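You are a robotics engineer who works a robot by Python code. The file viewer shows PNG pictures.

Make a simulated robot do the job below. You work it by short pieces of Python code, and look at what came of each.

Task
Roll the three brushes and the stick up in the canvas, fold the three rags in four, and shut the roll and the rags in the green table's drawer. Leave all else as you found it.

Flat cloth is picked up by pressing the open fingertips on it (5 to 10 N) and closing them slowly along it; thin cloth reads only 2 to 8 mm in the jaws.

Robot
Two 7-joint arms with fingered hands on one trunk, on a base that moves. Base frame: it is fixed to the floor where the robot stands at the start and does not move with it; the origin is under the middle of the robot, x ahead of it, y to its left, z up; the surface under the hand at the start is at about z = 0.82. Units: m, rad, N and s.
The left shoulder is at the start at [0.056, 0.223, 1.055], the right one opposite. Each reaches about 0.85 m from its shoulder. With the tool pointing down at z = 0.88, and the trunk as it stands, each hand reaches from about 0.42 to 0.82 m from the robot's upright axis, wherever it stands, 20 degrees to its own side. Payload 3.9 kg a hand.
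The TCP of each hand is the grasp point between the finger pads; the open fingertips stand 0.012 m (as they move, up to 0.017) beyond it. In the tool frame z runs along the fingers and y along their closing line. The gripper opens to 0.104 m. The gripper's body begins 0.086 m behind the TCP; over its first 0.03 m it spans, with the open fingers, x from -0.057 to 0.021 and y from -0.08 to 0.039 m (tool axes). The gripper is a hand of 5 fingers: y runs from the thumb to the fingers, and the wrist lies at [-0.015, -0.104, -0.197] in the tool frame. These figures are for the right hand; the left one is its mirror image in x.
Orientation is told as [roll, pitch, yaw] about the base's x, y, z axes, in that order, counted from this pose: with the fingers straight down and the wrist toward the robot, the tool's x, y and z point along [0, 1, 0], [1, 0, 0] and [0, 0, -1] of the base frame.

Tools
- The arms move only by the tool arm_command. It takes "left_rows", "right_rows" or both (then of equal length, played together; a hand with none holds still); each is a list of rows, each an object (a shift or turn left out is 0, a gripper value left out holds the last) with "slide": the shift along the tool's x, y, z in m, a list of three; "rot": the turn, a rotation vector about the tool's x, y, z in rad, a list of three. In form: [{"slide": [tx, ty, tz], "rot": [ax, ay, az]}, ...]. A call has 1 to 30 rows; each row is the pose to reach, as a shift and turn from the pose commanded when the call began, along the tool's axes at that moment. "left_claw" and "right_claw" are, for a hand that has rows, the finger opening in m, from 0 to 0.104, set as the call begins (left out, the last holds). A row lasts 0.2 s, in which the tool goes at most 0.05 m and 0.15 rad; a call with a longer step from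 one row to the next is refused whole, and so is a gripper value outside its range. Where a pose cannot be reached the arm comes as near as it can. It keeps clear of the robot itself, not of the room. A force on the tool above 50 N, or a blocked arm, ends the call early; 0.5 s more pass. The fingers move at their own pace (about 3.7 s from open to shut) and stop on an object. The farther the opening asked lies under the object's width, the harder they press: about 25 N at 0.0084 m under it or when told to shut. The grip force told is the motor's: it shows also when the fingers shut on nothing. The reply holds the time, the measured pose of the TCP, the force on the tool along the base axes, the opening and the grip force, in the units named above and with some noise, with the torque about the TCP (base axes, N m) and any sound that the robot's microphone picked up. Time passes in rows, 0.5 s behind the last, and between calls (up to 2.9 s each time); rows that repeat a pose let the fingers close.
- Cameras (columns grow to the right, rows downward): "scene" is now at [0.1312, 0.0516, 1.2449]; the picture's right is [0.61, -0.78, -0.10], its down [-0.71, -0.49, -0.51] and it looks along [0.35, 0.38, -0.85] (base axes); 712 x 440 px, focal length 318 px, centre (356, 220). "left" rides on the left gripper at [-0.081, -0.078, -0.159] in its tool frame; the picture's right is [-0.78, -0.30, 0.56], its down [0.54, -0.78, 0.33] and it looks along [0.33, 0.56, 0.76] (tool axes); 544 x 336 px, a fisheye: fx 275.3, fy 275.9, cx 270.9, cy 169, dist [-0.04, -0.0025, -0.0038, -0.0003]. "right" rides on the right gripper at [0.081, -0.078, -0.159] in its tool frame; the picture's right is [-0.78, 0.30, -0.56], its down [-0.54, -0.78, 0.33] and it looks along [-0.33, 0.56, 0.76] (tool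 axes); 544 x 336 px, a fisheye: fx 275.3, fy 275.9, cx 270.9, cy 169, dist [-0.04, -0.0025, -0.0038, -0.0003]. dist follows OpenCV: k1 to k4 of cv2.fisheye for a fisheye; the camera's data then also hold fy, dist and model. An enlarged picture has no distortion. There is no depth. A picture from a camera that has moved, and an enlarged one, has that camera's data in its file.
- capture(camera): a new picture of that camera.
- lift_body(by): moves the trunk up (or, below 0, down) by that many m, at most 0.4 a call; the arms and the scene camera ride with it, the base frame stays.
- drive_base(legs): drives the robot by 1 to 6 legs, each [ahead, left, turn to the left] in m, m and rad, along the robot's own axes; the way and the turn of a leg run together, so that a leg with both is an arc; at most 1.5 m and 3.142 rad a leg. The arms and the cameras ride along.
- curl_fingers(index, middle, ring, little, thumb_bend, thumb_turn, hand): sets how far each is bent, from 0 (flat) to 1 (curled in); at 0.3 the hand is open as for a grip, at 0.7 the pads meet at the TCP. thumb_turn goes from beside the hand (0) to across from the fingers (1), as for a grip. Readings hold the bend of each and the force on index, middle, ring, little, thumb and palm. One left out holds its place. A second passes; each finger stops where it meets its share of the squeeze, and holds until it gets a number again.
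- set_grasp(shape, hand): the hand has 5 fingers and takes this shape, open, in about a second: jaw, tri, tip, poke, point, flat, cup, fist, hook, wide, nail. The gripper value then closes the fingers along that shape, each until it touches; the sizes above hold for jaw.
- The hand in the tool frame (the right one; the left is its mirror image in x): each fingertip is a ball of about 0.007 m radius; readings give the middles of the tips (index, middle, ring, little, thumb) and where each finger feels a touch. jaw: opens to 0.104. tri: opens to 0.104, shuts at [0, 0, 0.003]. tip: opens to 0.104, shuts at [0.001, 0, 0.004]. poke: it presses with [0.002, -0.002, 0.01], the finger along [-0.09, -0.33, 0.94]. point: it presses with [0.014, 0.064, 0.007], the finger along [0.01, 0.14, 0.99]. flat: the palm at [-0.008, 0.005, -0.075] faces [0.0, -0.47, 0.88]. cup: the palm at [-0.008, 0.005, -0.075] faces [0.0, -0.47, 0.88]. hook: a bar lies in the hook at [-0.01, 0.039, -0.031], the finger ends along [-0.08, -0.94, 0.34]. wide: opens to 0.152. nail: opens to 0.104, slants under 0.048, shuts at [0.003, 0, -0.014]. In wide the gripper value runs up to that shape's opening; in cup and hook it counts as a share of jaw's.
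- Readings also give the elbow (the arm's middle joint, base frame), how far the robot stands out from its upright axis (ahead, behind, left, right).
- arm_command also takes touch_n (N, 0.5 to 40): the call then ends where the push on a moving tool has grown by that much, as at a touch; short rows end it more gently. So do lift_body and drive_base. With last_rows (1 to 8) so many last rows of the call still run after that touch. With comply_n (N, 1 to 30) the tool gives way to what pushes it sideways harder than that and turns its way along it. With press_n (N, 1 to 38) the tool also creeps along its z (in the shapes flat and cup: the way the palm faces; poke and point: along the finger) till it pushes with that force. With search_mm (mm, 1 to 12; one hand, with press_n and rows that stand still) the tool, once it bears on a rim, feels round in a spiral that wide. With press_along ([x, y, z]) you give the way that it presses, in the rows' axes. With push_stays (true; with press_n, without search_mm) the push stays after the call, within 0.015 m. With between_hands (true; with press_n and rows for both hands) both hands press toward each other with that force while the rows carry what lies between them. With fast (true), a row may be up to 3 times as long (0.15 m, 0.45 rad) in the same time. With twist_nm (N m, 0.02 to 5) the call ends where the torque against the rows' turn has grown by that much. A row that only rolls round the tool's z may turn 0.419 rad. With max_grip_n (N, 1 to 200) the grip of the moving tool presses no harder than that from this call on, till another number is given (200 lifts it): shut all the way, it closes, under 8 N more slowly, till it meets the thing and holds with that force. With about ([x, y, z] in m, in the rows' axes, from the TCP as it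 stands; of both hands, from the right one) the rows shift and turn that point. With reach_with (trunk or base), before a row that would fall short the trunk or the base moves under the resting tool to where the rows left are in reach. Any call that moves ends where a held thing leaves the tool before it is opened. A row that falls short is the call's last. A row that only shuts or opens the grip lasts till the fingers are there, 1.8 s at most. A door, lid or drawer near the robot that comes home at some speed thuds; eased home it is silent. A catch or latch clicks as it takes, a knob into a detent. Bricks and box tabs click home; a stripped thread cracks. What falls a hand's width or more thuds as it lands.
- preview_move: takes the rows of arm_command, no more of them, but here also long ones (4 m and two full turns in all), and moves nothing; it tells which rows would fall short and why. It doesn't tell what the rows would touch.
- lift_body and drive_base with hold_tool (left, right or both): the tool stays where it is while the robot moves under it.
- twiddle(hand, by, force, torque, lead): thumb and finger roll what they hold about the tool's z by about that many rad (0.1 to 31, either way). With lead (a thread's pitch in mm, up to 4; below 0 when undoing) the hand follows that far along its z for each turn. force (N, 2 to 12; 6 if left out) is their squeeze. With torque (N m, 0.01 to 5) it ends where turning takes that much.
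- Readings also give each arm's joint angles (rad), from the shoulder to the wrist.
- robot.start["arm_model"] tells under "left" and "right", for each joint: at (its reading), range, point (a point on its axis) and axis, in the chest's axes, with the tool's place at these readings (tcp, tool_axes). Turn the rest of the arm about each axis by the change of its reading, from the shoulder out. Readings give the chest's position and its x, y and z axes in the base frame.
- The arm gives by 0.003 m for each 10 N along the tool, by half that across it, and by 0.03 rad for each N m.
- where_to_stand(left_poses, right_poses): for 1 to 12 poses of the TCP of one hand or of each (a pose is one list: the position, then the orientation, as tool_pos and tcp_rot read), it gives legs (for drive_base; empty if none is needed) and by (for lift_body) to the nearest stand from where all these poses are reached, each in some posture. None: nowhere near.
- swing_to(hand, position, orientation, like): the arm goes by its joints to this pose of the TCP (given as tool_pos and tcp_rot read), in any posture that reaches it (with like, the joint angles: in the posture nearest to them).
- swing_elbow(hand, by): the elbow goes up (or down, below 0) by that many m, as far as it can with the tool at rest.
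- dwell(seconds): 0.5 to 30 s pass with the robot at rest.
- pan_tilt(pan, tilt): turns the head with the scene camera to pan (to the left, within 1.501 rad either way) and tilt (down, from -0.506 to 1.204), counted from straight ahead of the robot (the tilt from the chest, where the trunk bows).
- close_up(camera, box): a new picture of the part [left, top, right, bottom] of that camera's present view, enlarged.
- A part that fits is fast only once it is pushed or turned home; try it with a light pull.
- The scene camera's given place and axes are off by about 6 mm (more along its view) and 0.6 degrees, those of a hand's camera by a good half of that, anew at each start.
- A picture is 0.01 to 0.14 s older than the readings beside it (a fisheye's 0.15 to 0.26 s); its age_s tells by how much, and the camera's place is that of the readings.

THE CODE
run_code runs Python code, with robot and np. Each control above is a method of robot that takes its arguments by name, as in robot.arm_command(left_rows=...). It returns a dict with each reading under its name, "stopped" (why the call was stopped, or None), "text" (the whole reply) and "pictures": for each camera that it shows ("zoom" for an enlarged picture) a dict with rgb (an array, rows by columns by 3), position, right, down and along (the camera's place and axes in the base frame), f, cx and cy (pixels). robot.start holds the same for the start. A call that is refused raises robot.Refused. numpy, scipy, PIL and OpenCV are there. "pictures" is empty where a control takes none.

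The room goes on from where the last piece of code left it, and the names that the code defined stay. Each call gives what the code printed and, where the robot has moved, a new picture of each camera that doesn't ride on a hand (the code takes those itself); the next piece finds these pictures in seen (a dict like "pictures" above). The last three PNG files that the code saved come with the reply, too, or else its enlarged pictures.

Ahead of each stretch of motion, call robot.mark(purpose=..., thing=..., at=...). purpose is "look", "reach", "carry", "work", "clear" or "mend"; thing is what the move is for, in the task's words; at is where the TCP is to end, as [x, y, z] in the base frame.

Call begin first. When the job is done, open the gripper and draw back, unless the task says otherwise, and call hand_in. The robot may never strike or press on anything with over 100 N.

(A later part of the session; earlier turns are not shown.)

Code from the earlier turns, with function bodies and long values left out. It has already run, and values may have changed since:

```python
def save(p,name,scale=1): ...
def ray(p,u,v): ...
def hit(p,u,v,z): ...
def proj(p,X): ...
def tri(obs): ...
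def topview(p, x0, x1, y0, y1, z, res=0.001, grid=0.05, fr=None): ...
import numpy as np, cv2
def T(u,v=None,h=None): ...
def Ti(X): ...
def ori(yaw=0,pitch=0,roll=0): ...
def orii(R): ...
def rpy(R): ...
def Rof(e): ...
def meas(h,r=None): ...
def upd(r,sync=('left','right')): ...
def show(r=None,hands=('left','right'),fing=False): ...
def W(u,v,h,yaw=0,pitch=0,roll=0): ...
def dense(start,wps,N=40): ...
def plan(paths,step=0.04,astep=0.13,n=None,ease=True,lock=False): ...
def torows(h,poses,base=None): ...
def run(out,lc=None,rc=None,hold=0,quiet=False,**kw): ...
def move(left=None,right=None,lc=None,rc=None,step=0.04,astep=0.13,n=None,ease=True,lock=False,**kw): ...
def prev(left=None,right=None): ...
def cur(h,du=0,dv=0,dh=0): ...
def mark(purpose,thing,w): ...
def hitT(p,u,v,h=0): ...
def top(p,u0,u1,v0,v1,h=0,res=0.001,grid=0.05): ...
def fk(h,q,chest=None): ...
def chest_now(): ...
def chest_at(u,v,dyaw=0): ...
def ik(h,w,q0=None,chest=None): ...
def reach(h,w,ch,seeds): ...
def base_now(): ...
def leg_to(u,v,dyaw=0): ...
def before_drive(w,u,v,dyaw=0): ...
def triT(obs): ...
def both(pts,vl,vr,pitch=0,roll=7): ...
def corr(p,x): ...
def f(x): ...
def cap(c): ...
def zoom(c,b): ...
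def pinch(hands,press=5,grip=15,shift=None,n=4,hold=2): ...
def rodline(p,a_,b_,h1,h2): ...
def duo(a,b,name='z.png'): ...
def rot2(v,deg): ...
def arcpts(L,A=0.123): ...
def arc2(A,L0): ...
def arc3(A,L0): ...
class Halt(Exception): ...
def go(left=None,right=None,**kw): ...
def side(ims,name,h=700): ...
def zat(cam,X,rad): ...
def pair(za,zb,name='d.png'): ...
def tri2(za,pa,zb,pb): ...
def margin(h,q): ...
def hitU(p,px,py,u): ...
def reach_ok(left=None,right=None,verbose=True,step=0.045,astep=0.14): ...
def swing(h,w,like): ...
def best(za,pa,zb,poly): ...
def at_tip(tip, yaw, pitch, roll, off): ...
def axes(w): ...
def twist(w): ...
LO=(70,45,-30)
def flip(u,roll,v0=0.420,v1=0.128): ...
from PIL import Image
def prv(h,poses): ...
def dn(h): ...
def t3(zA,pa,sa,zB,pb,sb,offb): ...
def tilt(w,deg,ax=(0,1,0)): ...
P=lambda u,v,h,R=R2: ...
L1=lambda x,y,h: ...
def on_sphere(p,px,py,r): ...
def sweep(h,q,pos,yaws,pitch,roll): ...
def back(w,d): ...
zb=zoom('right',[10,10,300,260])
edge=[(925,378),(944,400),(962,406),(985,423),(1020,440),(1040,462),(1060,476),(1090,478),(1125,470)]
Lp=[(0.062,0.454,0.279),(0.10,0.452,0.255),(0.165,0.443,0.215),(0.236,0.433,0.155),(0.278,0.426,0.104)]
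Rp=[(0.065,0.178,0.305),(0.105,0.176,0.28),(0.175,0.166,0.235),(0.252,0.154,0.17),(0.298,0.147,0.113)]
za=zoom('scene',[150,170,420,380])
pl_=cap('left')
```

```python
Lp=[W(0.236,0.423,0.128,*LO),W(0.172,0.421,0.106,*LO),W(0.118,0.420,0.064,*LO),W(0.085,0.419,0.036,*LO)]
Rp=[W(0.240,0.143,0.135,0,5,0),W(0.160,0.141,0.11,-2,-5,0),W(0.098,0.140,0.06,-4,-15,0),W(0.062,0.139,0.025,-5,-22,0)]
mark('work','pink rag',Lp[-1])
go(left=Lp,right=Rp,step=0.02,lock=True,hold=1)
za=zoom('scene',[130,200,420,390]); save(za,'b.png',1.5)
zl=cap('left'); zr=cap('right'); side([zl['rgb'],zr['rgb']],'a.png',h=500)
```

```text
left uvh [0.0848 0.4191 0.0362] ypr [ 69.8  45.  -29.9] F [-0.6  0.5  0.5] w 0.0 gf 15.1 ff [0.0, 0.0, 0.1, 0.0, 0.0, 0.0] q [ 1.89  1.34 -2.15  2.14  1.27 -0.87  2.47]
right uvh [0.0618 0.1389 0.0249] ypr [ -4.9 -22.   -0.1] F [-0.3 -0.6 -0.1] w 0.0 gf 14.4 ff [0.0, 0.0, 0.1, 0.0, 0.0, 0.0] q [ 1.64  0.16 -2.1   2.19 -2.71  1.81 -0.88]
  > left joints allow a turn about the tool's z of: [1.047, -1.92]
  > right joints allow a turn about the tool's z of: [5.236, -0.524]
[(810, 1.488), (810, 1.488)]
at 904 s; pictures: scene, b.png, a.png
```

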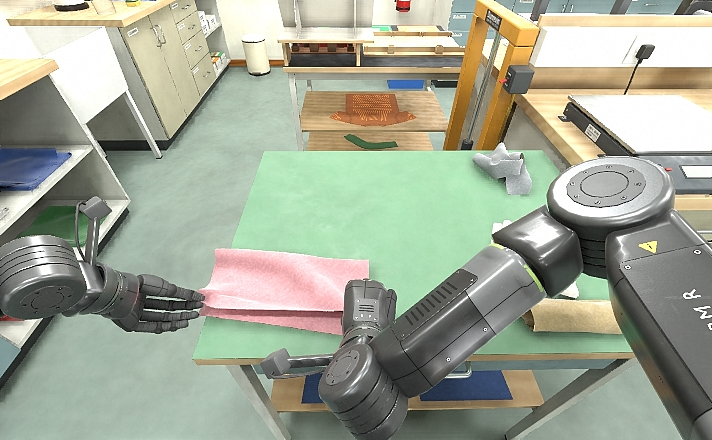

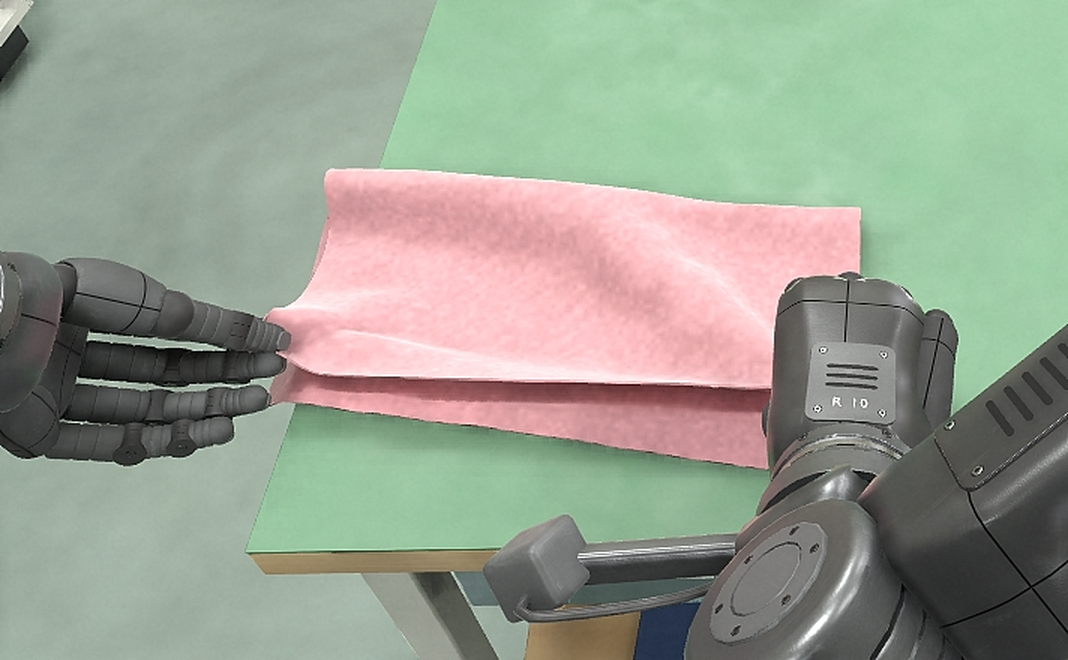

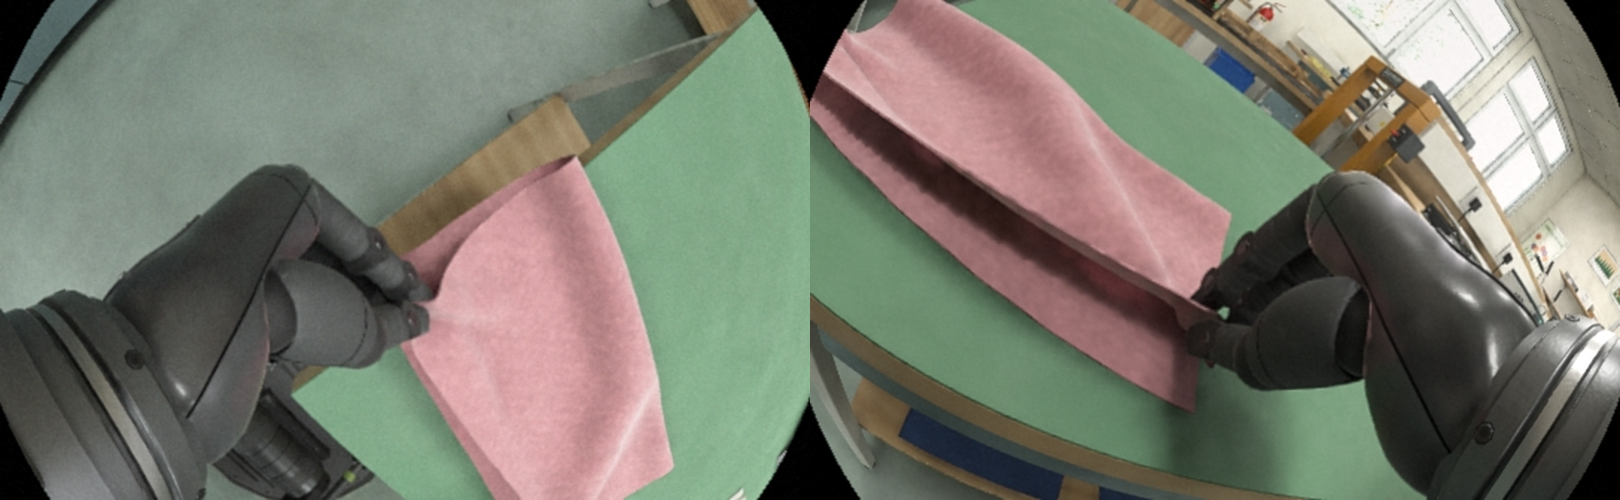

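```python
for nm,px,h in [('topL',(330,376),0.033),('topR',(770,388),0.038),('botL',(296,404),0.002),('botR',(768,468),0.002),('foldL',(328,172),0.012),('foldM',(590,185),0.012),('foldR',(861,208),0.008)]:
    print(nm,np.round(hitT(za,px[0]/1.5,px[1]/1.5,h),4))
print('BR',np.round(hitT(zr,(1196-810)/1.488,411/1.488,0.002),4),'foldR',np.round(hitT(zr,(1231-810)/1.488,213/1.488,0.008),4))
print('topM',triT([(za,550/1.5,383/1.5),(zr,(950-810)/1.488,180/1.488)]))
```

```text
topL [0.0675 0.3779 0.033 ]
topR [0.0568 0.1632 0.038 ]
botL [0.0701 0.4047 0.002 ]
botR [0.0341 0.1643 0.002 ]
foldL [0.2169 0.4298 0.012 ]
foldM [0.2064 0.2725 0.012 ]
foldR [0.1918 0.1118 0.008 ]
BR [0.0307 0.1278 0.002 ] foldR [0.2093 0.1036 0.008 ]
topM (array([0.0734, 0.276 , 0.015 ]), [0.0012, 0.0012])
at 904 s; pictures: none, as the robot has not moved
```

```python
go(left=[W(0.084,0.417,0.034,*LO)],right=[W(0.050,0.139,0.023,-5,-24,0)],n=2,quiet=True)
mark('clear','pink rag',cur('left',0,0.03,0))
go(left=[W(0.083,0.421,0.038,*LO)],right=[W(0.048,0.138,0.026,-5,-25,0)],lc=0.024,rc=0.026,n=2,hold=4)
z1=zat('left',(0.083,0.415,0.03),80); z2=zat('right',(0.05,0.138,0.02),80); side([z1['rgb'],z2['rgb']],'a.png',h=600)
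```

```text
left uvh [0.0823 0.4209 0.0381] ypr [ 70.   45.1 -29.8] F [-0.4  1.1  0.6] w 0.0252 gf 0.0 ff [0.0, 0.0, 0.0, 0.0, 0.0, 0.1] q [ 1.9   1.35 -2.14  2.15  1.28 -0.88  2.46]
right uvh [0.0485 0.1384 0.0262] ypr [ -5.  -24.8  -0.1] F [-0.6 -0.8 -0.3] w 0.0273 gf 0.1 ff [0.0, 0.0, 0.0, 0.0, 0.0, 0.1] q [ 1.62  0.13 -2.13  2.22 -2.75  1.9  -0.83]
  > left joints allow a turn about the tool's z of: [1.047, -1.92]
  > right joints allow a turn about the tool's z of: [5.061, -0.524]
[(600, 1.103), (600, 1.103)]
at 910 s; pictures: scene, a.png
```

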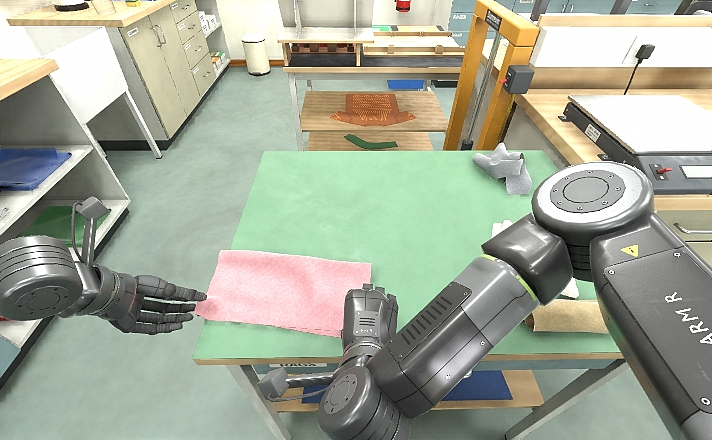

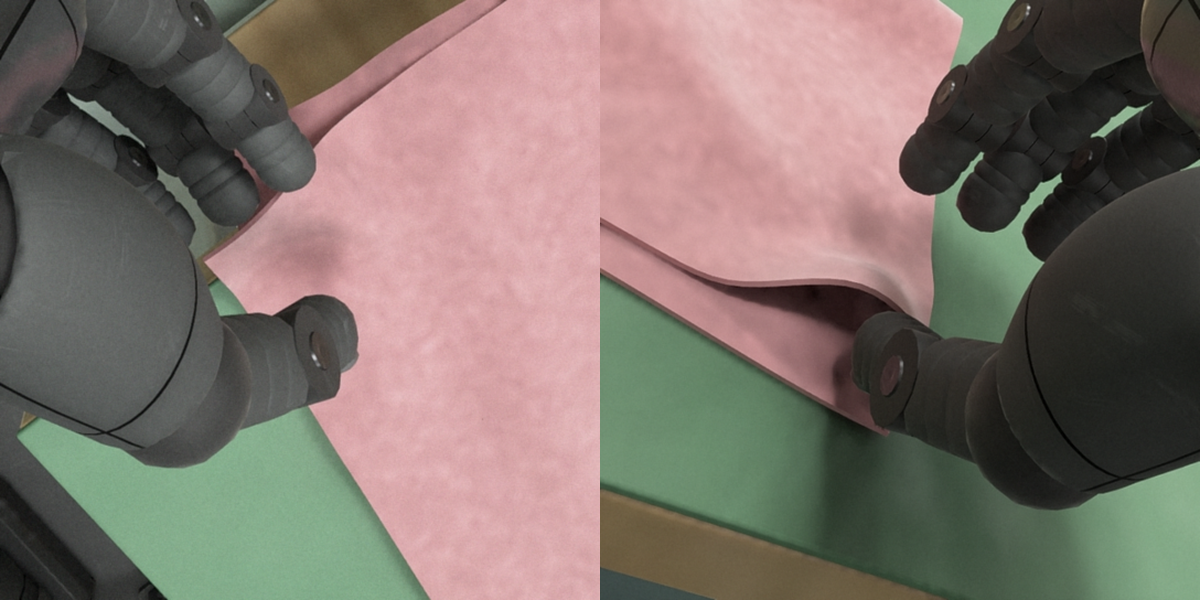

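```python
Lw=[W(0.082,0.445,0.046,*LO),W(0.085,0.475,0.06,55,32,-22),W(0.095,0.50,0.08,5,0,0)]
Rw=[W(0.036,0.128,0.030,-4,-23,2),W(0.04,0.09,0.065,-2,-12,12),W(0.09,-0.06,0.15,0,0,35)]
mark('clear','pink rag',Lw[-1])
go(left=Lw,right=Rw,step=0.03,lock=True,lc=0.045)
p=cap('scene'); Image.fromarray(top(p,0.0,0.26,0.06,0.48,0.003,0.0005)).save('a.png')
z1=zat('left',(0.14,0.42,0.0),80); save(z1,'b.png',1.2)
```

```text
left uvh [0.0949 0.4999 0.0797] ypr [5.2 0.  0. ] F [-0.4  1.   0.2] w 0.045 gf 0.1 ff [0.0, 0.0, 0.0, 0.0, 0.0, 0.1] q [ 2.    1.41 -2.08  2.18  0.97 -1.03  1.05]
right uvh [ 0.0889 -0.0603  0.1489] ypr [ 0.1 -0.4 35.1] F [-0.3  0.  -0.5] w 0.0273 gf 0.2 ff [0.0, 0.0, 0.1, 0.0, 0.0, 0.0] q [ 2.09  1.37 -2.09  2.2  -1.75  0.6  -2.02]
  > left joints allow a turn about the tool's z of: [3.665, -2.094]
  > right joints allow a turn about the tool's z of: [5.585, -0.175]
at 914 s; pictures: scene, a.png, b.png
```

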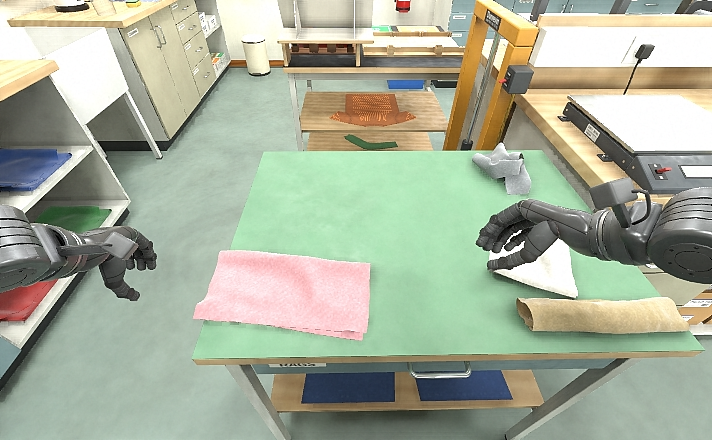

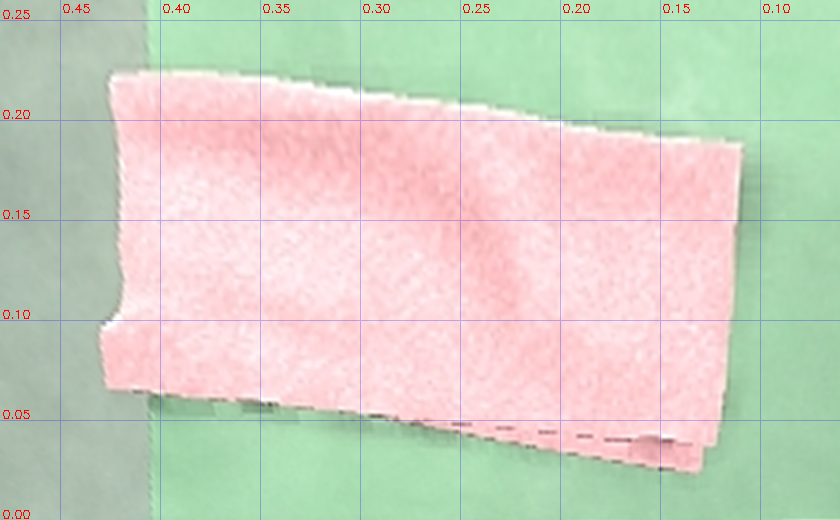

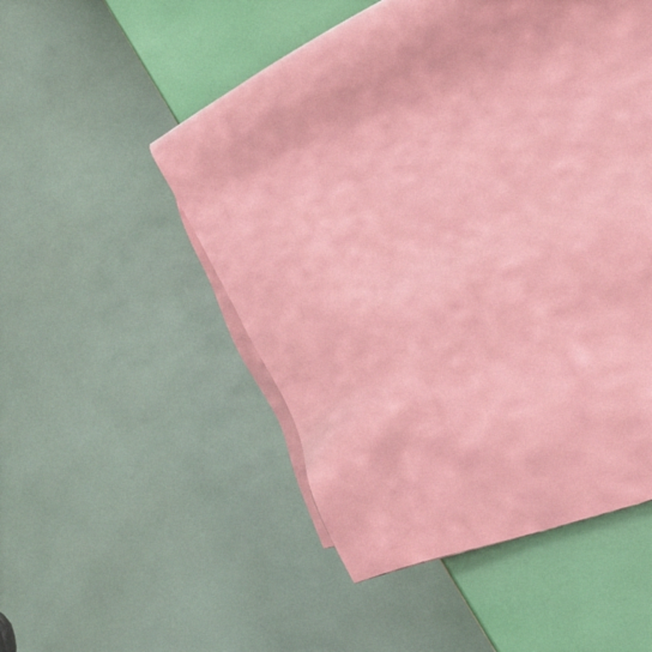

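```python
CO=(-96,-46,16); offL=(0.0,0.0295,0.0035); U=0.111
def flip2(u0,v0,ang,S,yaw,roll):
    e=np.array([np.cos(np.radians(ang)),np.sin(np.radians(ang))]); k=S/0.268
    tab=[(0.008,.042,-42),(0.037,.086,-30),(0.083,.114,-15),(0.135,.120,0),(0.186,.108,16),(0.226,.080,31),(0.252,.052,42),(0.268,.031,48)]
    return [W(u0+e[0]*s*k,v0+e[1]*s*k,h*(k if h>0.06 else 1),yaw,p_,roll) for s,h,p_ in tab]
a1=at_tip((U,0.425,0.04),*CO,offL); a2=at_tip((U,0.397,0.0135),*CO,offL)
F2=flip2(U,0.4155,-96.4,0.268,-96,16)
print(prv('left',[W(0.10,0.485,0.055,-45,-25,9),a1,a2]+F2).split('\n')[0])
mark('reach','pink rag',a2)
go(left=[W(0.10,0.485,0.055,-45,-25,9),a1,a2],step=0.03,astep=0.12)
z1=zat('left',(U,0.415,0.0),90); z2=zat('scene',(U,0.42,0.0),50); side([z1['rgb'],z2['rgb']],'a.png',h=600)
```

```text
every row is in reach
left uvh [ 0.1129  0.4198 -0.0057] ypr [-96.5 -45.7  16.3] F [-0.3  0.8  0.1] w 0.045 gf 0.1 ff [0.0, 0.0, 0.0, 0.1, 0.1, 0.0] q [ 0.43  0.69 -0.15  1.18  2.16 -1.58 -1.8 ]
  > left joints allow a turn about the tool's z of: [1.396, -1.396]
[(600, 1.103), (971, 1.364)]
at 921 s; pictures: scene, a.png
```

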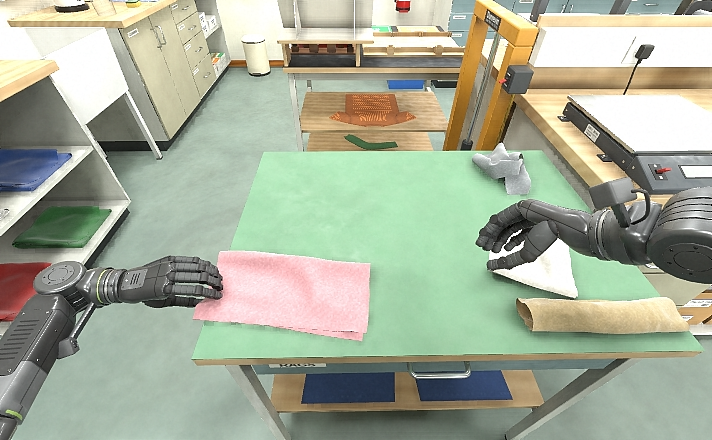

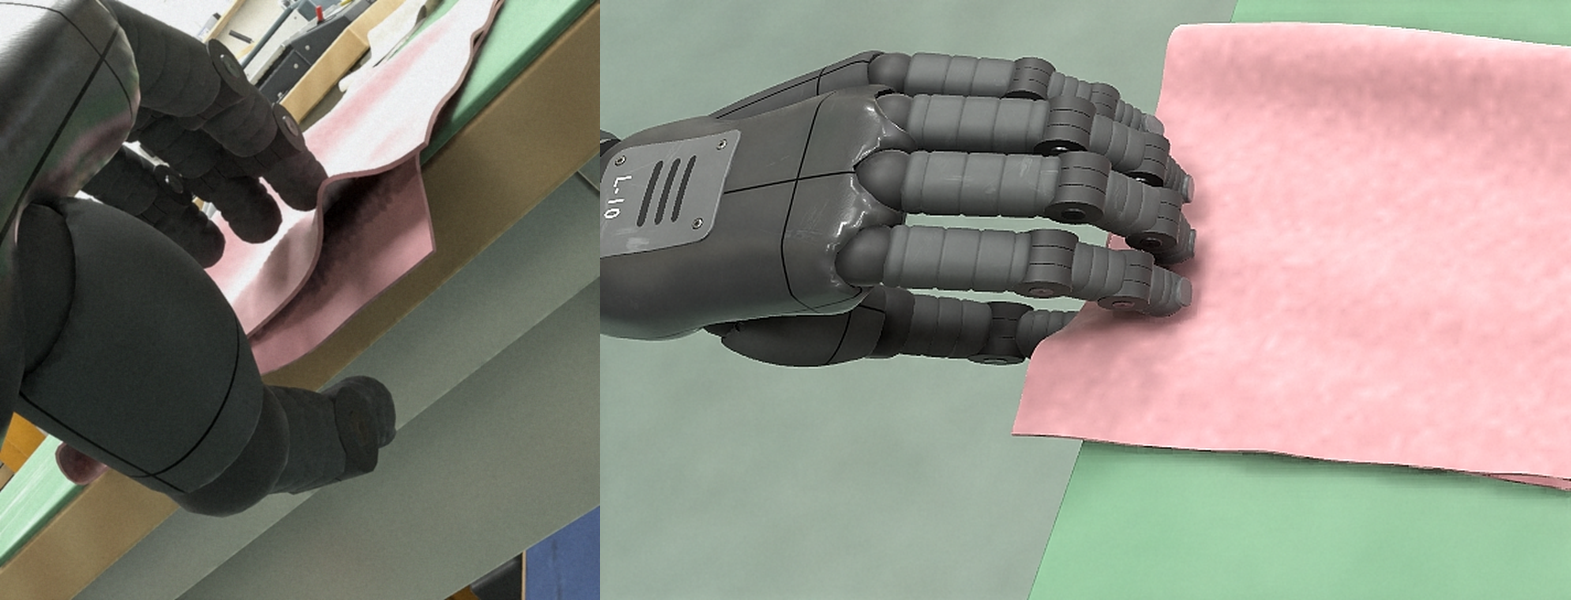

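```python
for px in [(436,250),(380,290),(330,330),(275,368)]:
    print('low',px,[np.round(hitU(z1,px[0]/1.103,px[1]/1.103,u),4) for u in (0.07,0.09,0.11,0.13)])
for px in [(418,150),(330,183),(315,265),(255,335)]:
    print('top',px,[np.round(hitU(z1,px[0]/1.103,px[1]/1.103,u),4) for u in (0.066,0.09,0.11,0.13)])
print(Ti(z1['position']))
```

```text
low (436, 250) [array([ 0.07  ,  0.4403, -0.0097]), array([ 0.09  ,  0.3954, -0.0218]), array([ 0.11  ,  0.3505, -0.0339]), array([ 0.13  ,  0.3056, -0.0459])]
low (380, 290) [array([ 0.07  ,  0.4672, -0.0014]), array([ 0.09  ,  0.4309, -0.0108]), array([ 0.11  ,  0.3946, -0.0202]), array([ 0.13  ,  0.3583, -0.0297])]
low (330, 330) [array([0.07  , 0.4857, 0.0038]), array([ 0.09  ,  0.4554, -0.004 ]), array([ 0.11  ,  0.425 , -0.0117]), array([ 0.13  ,  0.3946, -0.0195])]
low (275, 368) [array([0.07  , 0.5004, 0.0085]), array([0.09  , 0.4747, 0.0022]), array([ 0.11 ,  0.449, -0.004]), array([ 0.13  ,  0.4233, -0.0102])]
top (418, 150) [array([0.066 , 0.4166, 0.0031]), array([ 0.09  ,  0.3492, -0.007 ]), array([ 0.11  ,  0.2931, -0.0155]), array([ 0.13  ,  0.2369, -0.024 ])]
top (330, 183) [array([0.066 , 0.4586, 0.0158]), array([0.09  , 0.4085, 0.0108]), array([0.11  , 0.3667, 0.0067]), array([0.13  , 0.325 , 0.0026])]
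top (315, 265) [array([0.066 , 0.482 , 0.0113]), array([0.09  , 0.4415, 0.0045]), array([ 0.11  ,  0.4077, -0.0011]), array([ 0.13  ,  0.374 , -0.0068])]
top (255, 335) [array([0.066 , 0.5034, 0.0138]), array([0.09  , 0.4717, 0.008 ]), array([0.11  , 0.4453, 0.0031]), array([ 0.13  ,  0.4189, -0.0017])]
[0.0076 0.5804 0.0279]
at 921 s; pictures: none, as the robot has not moved
```

```python
U=0.107
mark('work','pink rag',W(U,0.4145,0.0085))
go(left=[W(U+0.001,0.407,-0.0055,*CO),W(U,0.4015,-0.001,*CO),W(U,0.4015,0.010,*CO),W(U,0.402,0.022,*CO)],step=0.008)
show(hands=['left'],fing=True)
z1=zat('left',(U,0.415,0.0),80); z2=zat('scene',(U,0.42,0.0),40); side([z1['rgb'],z2['rgb']],'a.png',h=600)
```

```text
left uvh [0.1079 0.4024 0.0225] ypr [-96.  -46.   16.2] F [-0.7  0.5  0.4] w 0.045 gf 0.0 ff [0.1, 0.0, 0.1, 0.0, 0.0, 0.0] q [ 0.39  0.72 -0.14  1.33  2.2  -1.5  -1.71]
  > left joints allow a turn about the tool's z of: [1.571, -1.396]
left uvh [0.1079 0.4024 0.0225] ypr [-96.  -46.   16.2] F [-0.7  0.5  0.4] w 0.045 gf 0.0 ff [0.1, 0.0, 0.1, 0.0, 0.0, 0.0] q [ 0.39  0.72 -0.14  1.33  2.2  -1.5  -1.71]
  tips [[0.1001, 0.3787, 0.0398], [0.1176, 0.3794, 0.0441], [0.1328, 0.3839, 0.0488], [0.1453, 0.393, 0.0621], [0.1099, 0.4208, -0.0011]] bend [0.53, 0.53, 0.53, 0.53, 0.52, 1.0]
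  > left joints allow a turn about the tool's z of: [1.571, -1.396]
[(600, 1.103), (971, 1.364)]
at 923 s; pictures: scene, a.png
```

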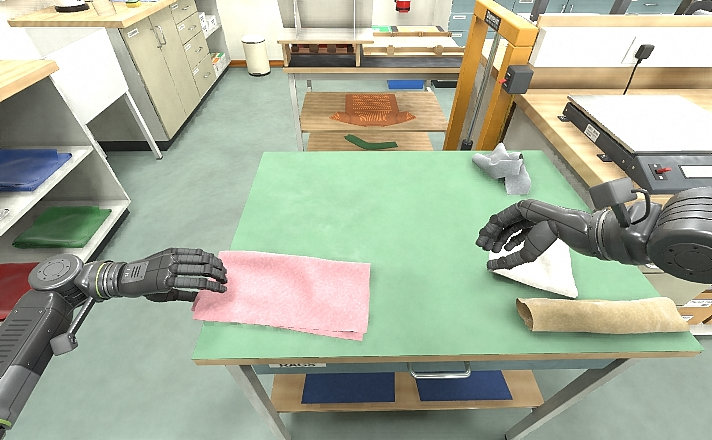

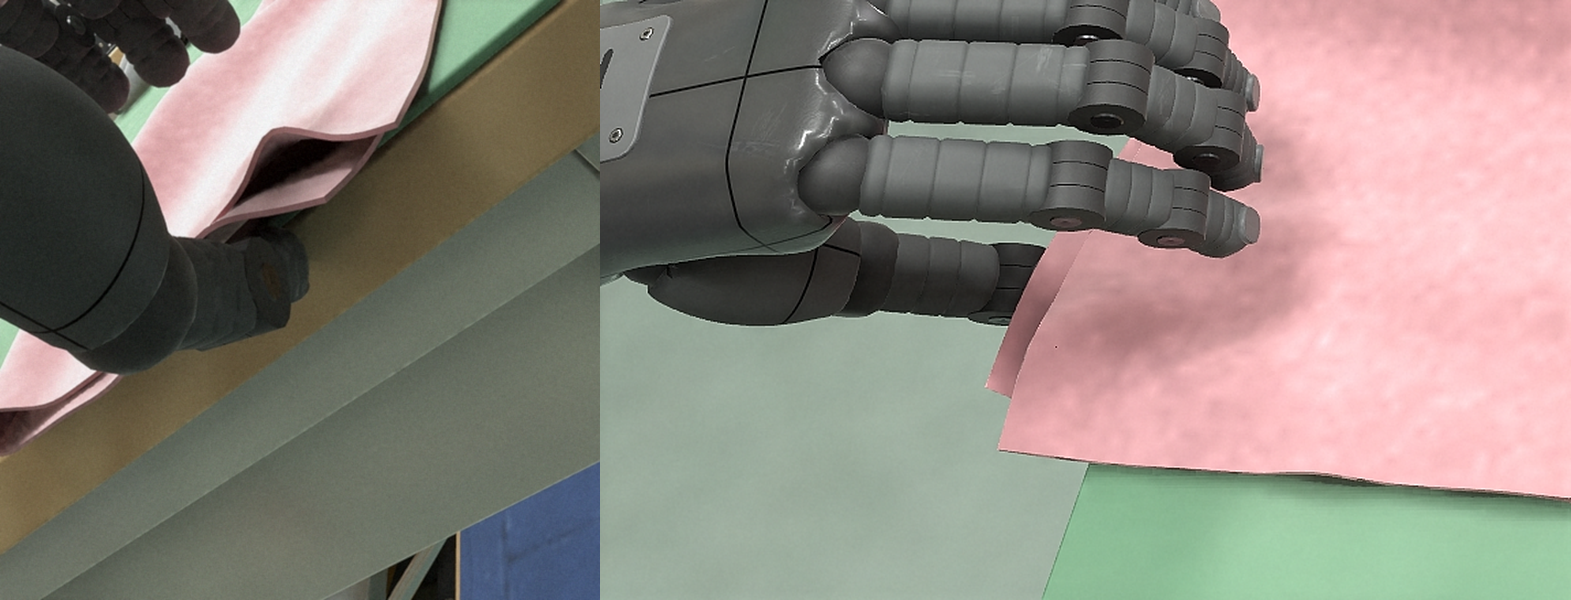

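```python
move(left=[W(U,0.4145,0.0095,*CO)],n=7,ease=False,lc=0.0,hold=3,max_grip_n=15)
z1=zat('left',(U,0.415,0.0),60); z2=zat('scene',(U,0.42,0.0),35); side([z1['rgb'],z2['rgb']],'a.png',h=600)
p=cap('scene'); Image.fromarray(top(p,0.0,0.26,0.06,0.48,0.003,0.0005)).save('b.png')
```

```text
left uvh [0.1068 0.4142 0.0099] ypr [-96.  -46.1  16.3] F [0.4 0.8 3.6] w 0.0 gf 14.4 ff [0.1, 0.1, 0.0, 0.0, 0.3, 0.1] q [ 0.4   0.72 -0.13  1.27  2.2  -1.54 -1.76]
  > left_touch: [-, -, -, -, [-0.002, -0.0043, 0.0084]]
  > left joints allow a turn about the tool's z of: [1.571, -1.396]
[(600, 1.103), (971, 1.364)]
at 926 s; pictures: scene, a.png, b.png
```

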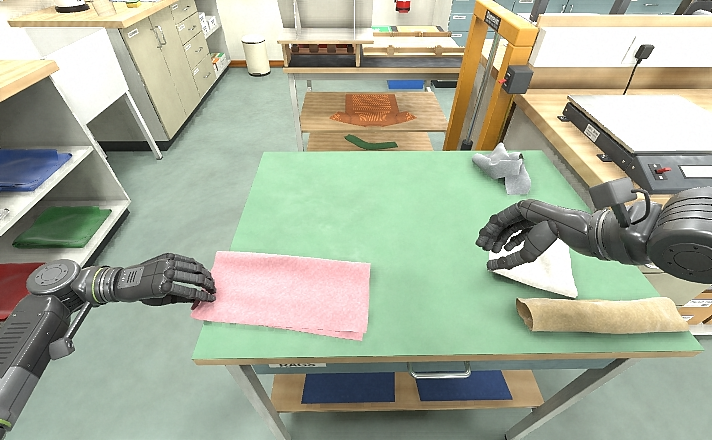

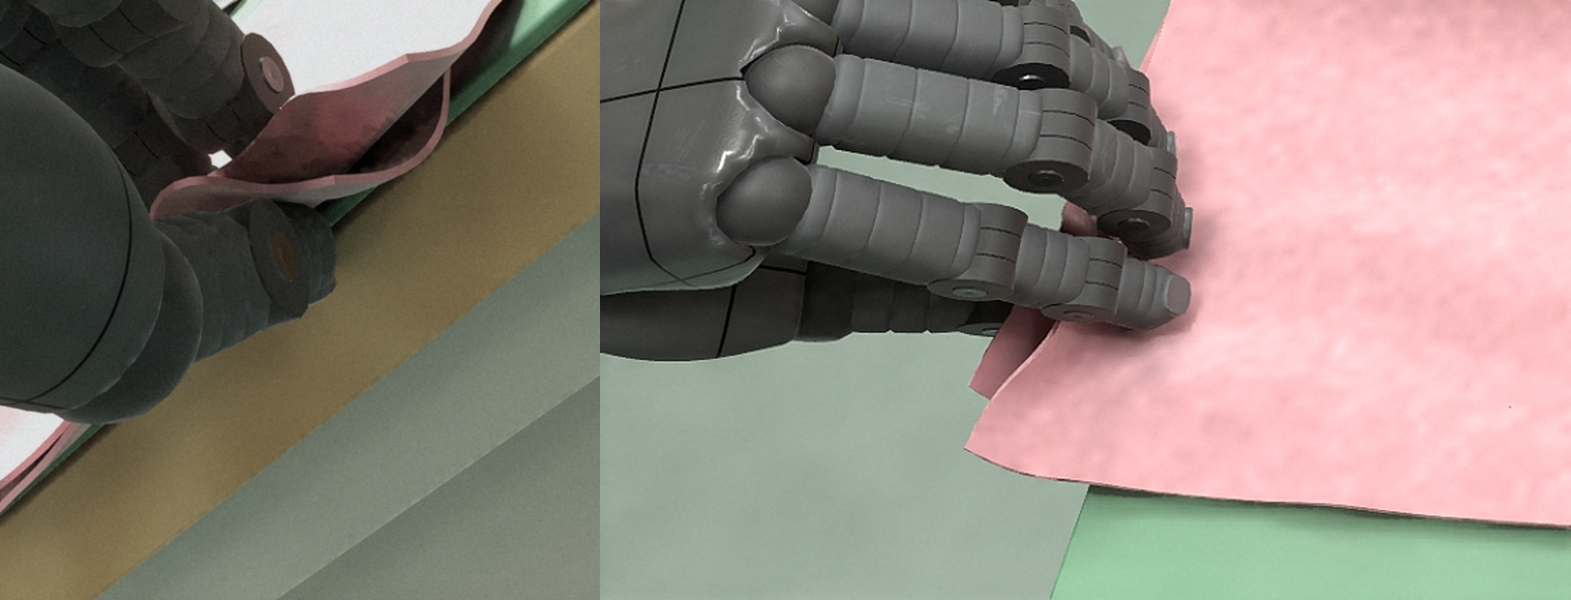

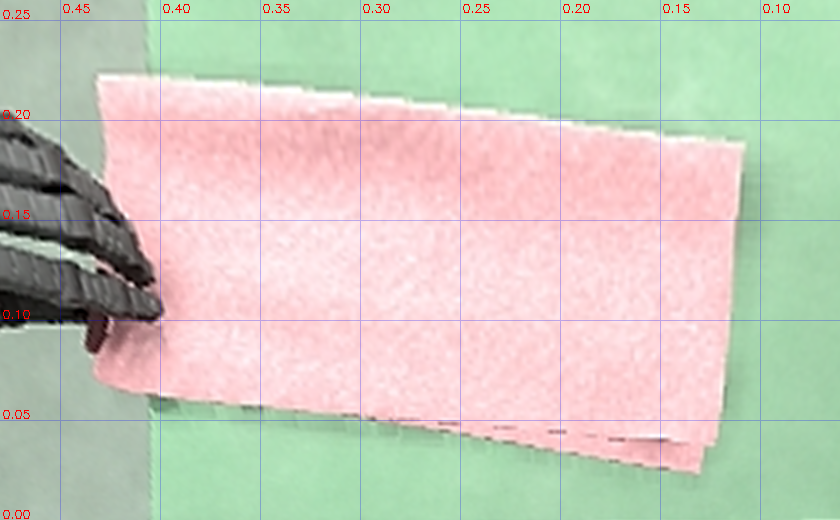

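```python
F2=flip2(0.107,0.414,-96.5,0.274,-96,16)
mark('work','pink rag',F2[-1])
go(left=F2[:6],step=0.025,astep=0.1)
z1=cap('left'); z2=zoom('scene',[220,200,440,355]); z3=zat('right',(0.12,0.2,0.03),90); side([z2['rgb'],z3['rgb']],'a.png',h=600); save(z1,'b.png',1.5)
```

```text
left uvh [0.0805 0.1843 0.0809] ypr [-96.3  31.   15.8] F [-0.1  0.7  0. ] w 0.0 gf 15.2 ff [0.0, 0.0, 0.1, 0.0, 0.1, 0.1] q [ 1.27  0.32 -1.17  1.88  1.11 -1.75 -0.44]
  > left joints allow a turn about the tool's z of: [2.793, -1.222]
[(971, 1.364), (600, 1.103)]
at 930 s; pictures: scene, a.png, b.png
```

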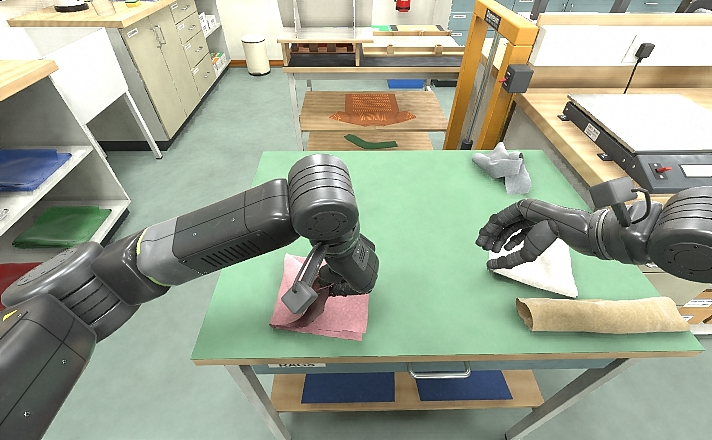

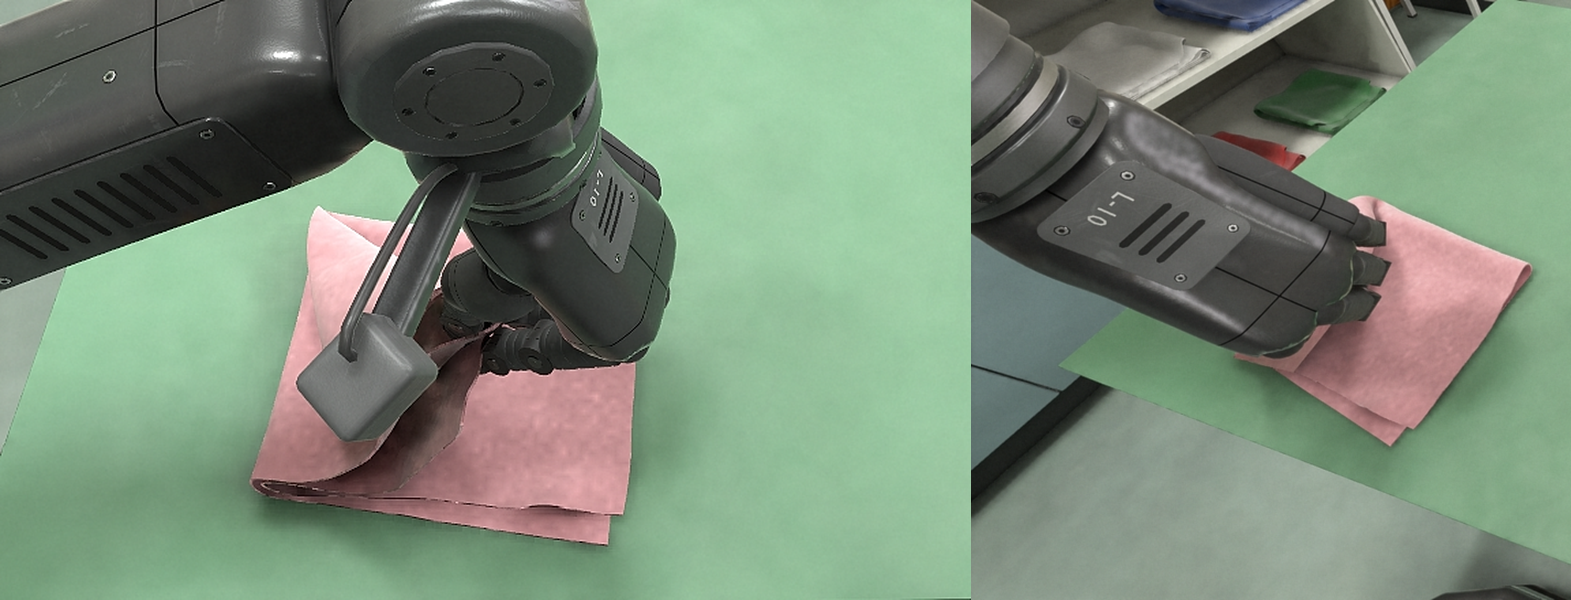

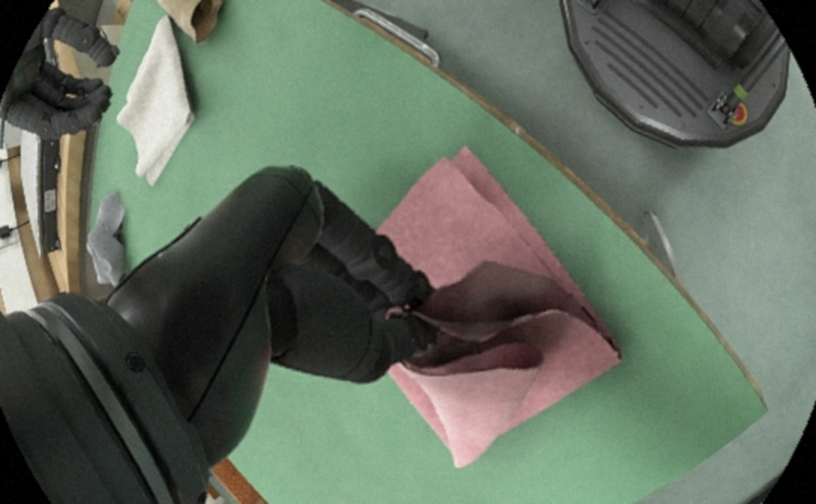

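```python
go(left=F2[6:],step=0.018,astep=0.1,hold=1)
z1=cap('left'); z2=zoom('scene',[240,215,420,350]); z3=zat('right',(0.12,0.2,0.03),70); side([z2['rgb'],z3['rgb']],'a.png',h=600); save(z1,'b.png',1.5)
```

```text
left uvh [0.0757 0.1417 0.0319] ypr [-95.7  48.4  16. ] F [0.2 1.1 0.5] w 0.0 gf 14.6 ff [0.1, 0.0, 0.1, 0.1, 0.0, 0.0] q [ 1.42  0.07 -1.56  1.63  1.11 -1.74 -0.31]
  > left joints allow a turn about the tool's z of: [1.222, -1.92]
[(971, 1.364), (600, 1.103)]
at 932 s; pictures: scene, a.png, b.png
```

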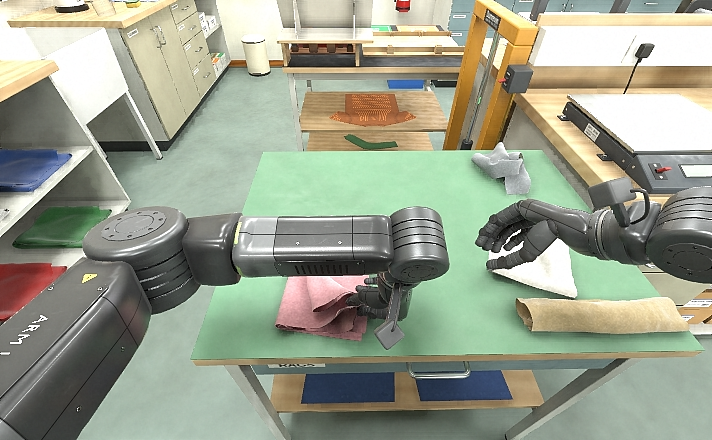

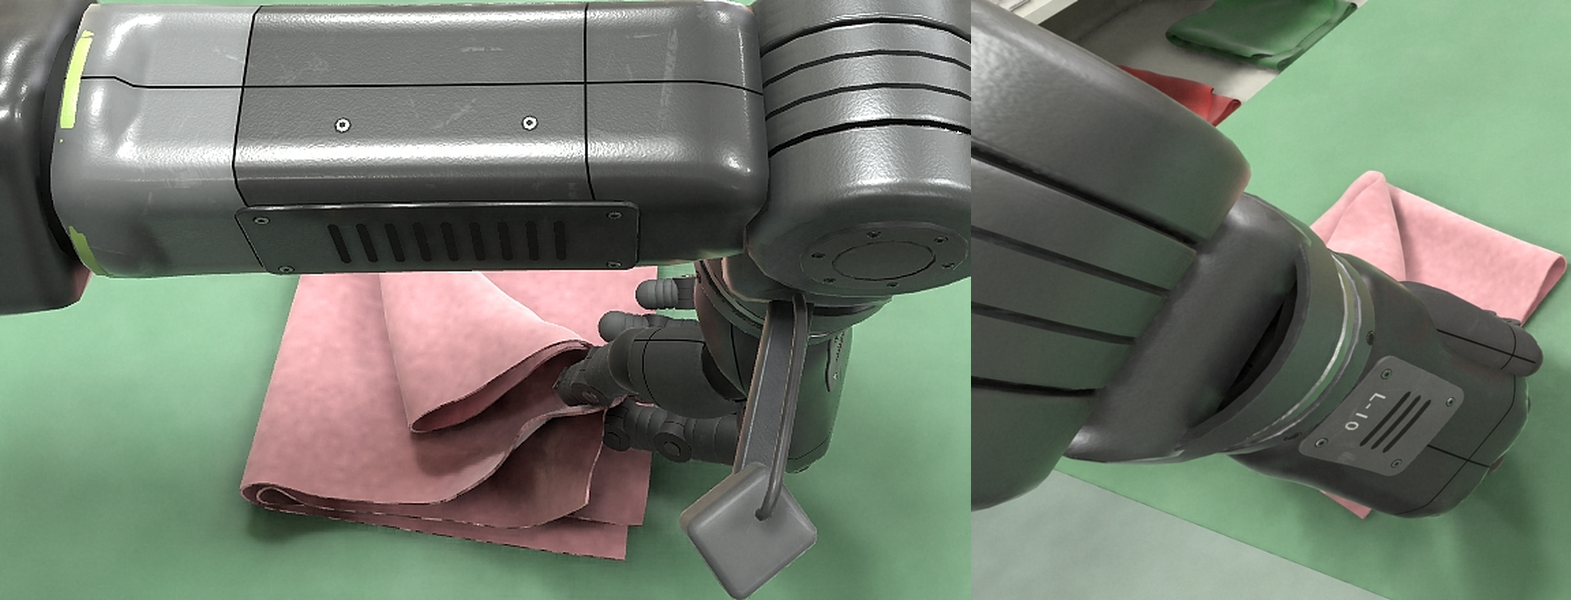

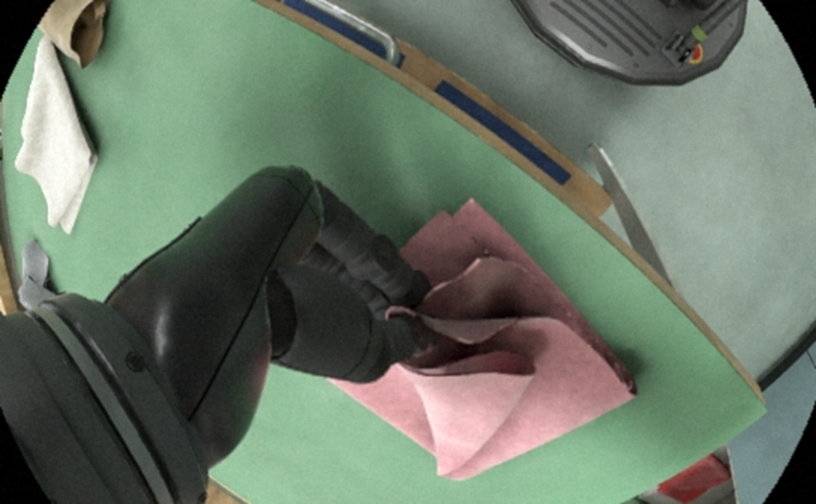

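```python
mark('clear','pink rag',W(0.09,0.13,0.09))
go(left=[W(0.074,0.137,0.034,-96,48,16)],n=2,lc=0.024,hold=3,quiet=True)
go(left=[W(0.072,0.12,0.034,-96,48,16),W(0.072,0.10,0.045,-96,46,16),W(0.08,0.105,0.09,-96,35,14)],step=0.016)
z1=zat('left',(0.11,0.2,0.01),110); z2=zoom('scene',[250,235,400,350]); side([z2['rgb'],z1['rgb']],'a.png',h=650)
```

```text
left uvh [0.0806 0.1056 0.0906] ypr [-96.1  34.8  14.3] F [-0.3  1.2  0.2] w 0.0255 gf 0.2 ff [0.0, 0.0, 0.0, 0.1, 0.0, 0.1] q [ 1.51  0.09 -1.42  1.64  1.25 -1.63 -0.3 ]
  > left joints allow a turn about the tool's z of: [1.571, -2.094]
[(1052, 1.477), (650, 1.195)]
at 935 s; pictures: scene, a.png
```

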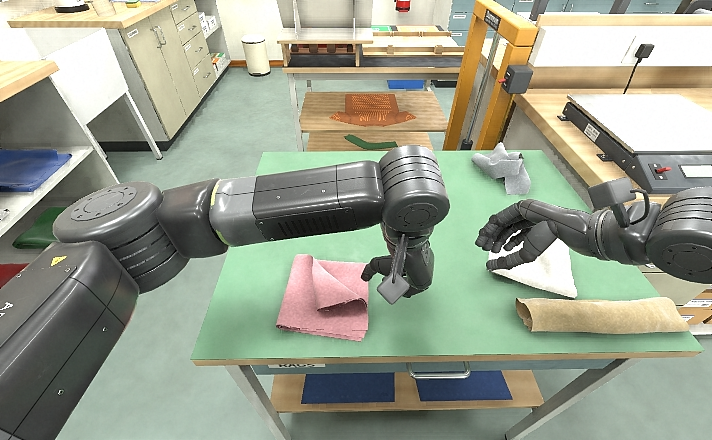

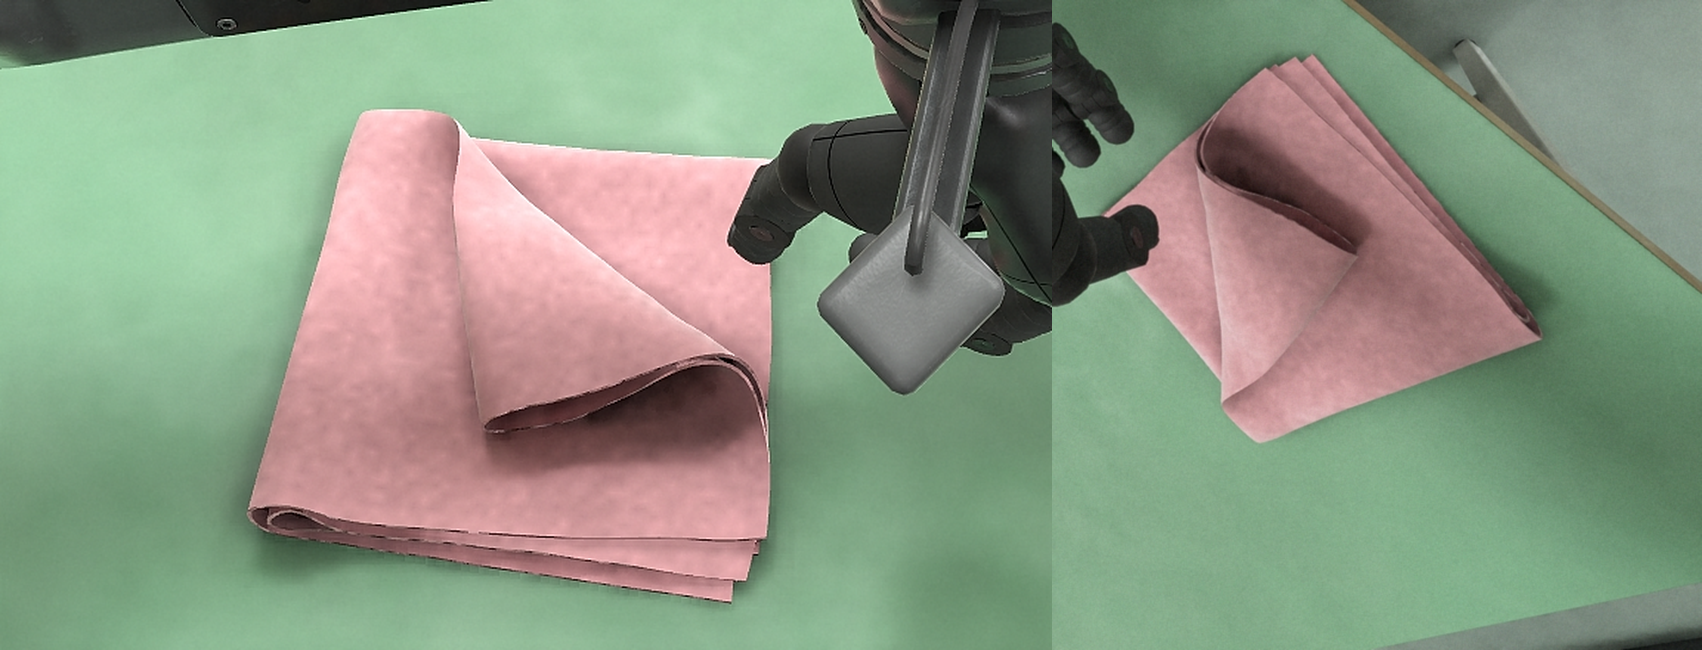

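```python
def t3b(pa,pb): return triT([(z2,pa[0]/1.477,pa[1]/1.477),(z1,(pb[0]-1052)/1.195,pb[1]/1.195)])
print('tip',t3b((487,425),(1357,252)))
print('loop top',t3b((728,353),(1198,160)))
print('F',t3b((455,118),(1224,403)))
print('fold far',t3b((362,113),(1260,441)))
print('fold near',t3b((249,510),(1540,338)))
print('corner top',t3b((767,538),(1268,68)),'corner low',t3b((731,602),(1313,55)))
print('far right',hitT(z2,770/1.477,160/1.477,0.008))
def bestb(pa,poly):
    poly=np.array(poly,float); pts=[a+(b-a)*t for a,b in zip(poly[:-1],poly[1:]) for t in np.linspace(0,1,30)]
    return min([(t3b(pa,p),p) for p in pts],key=lambda x:x[0][1][0])[0]
for pa in [(472,360),(461,280),(455,200)]: print('tube',bestb(pa,[(1357,256),(1330,295),(1290,345),(1255,380),(1226,402)]))
for pa in [(560,398),(640,375)]: print('end edge',bestb(pa,[(1357,252),(1310,226),(1260,198),(1215,178),(1198,160)]))
```

```text
tip (array([0.0685, 0.2027, 0.0197]), [0.0027, 0.0027])
loop top (array([0.0838, 0.1269, 0.0322]), [0.0045, 0.0045])
F (array([0.1829, 0.2235, 0.0274]), [0.0039, 0.0039])
fold far (array([0.1987, 0.2595, 0.012 ]), [0.0036, 0.0036])
fold near (array([0.0436, 0.2724, 0.0152]), [0.0024, 0.0024])
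corner top (array([0.0277, 0.1186, 0.0302]), [0.0008, 0.0008]) corner low (array([0.0156, 0.1289, 0.0155]), [0.001, 0.001])
far right [0.1837 0.1109 0.008 ]
tube (array([0.0923, 0.2097, 0.0231]), [0.0, 0.0])
tube (array([0.1185, 0.2148, 0.0291]), [0.0001, 0.0001])
tube (array([0.1479, 0.2189, 0.0325]), [0.0, 0.0])
end edge (array([0.0397, 0.1764, 0.0823]), [0.0028, 0.0028])
end edge (array([0.0148, 0.154 , 0.1346]), [0.0022, 0.0022])
at 935 s; pictures: none, as the robot has not moved
```

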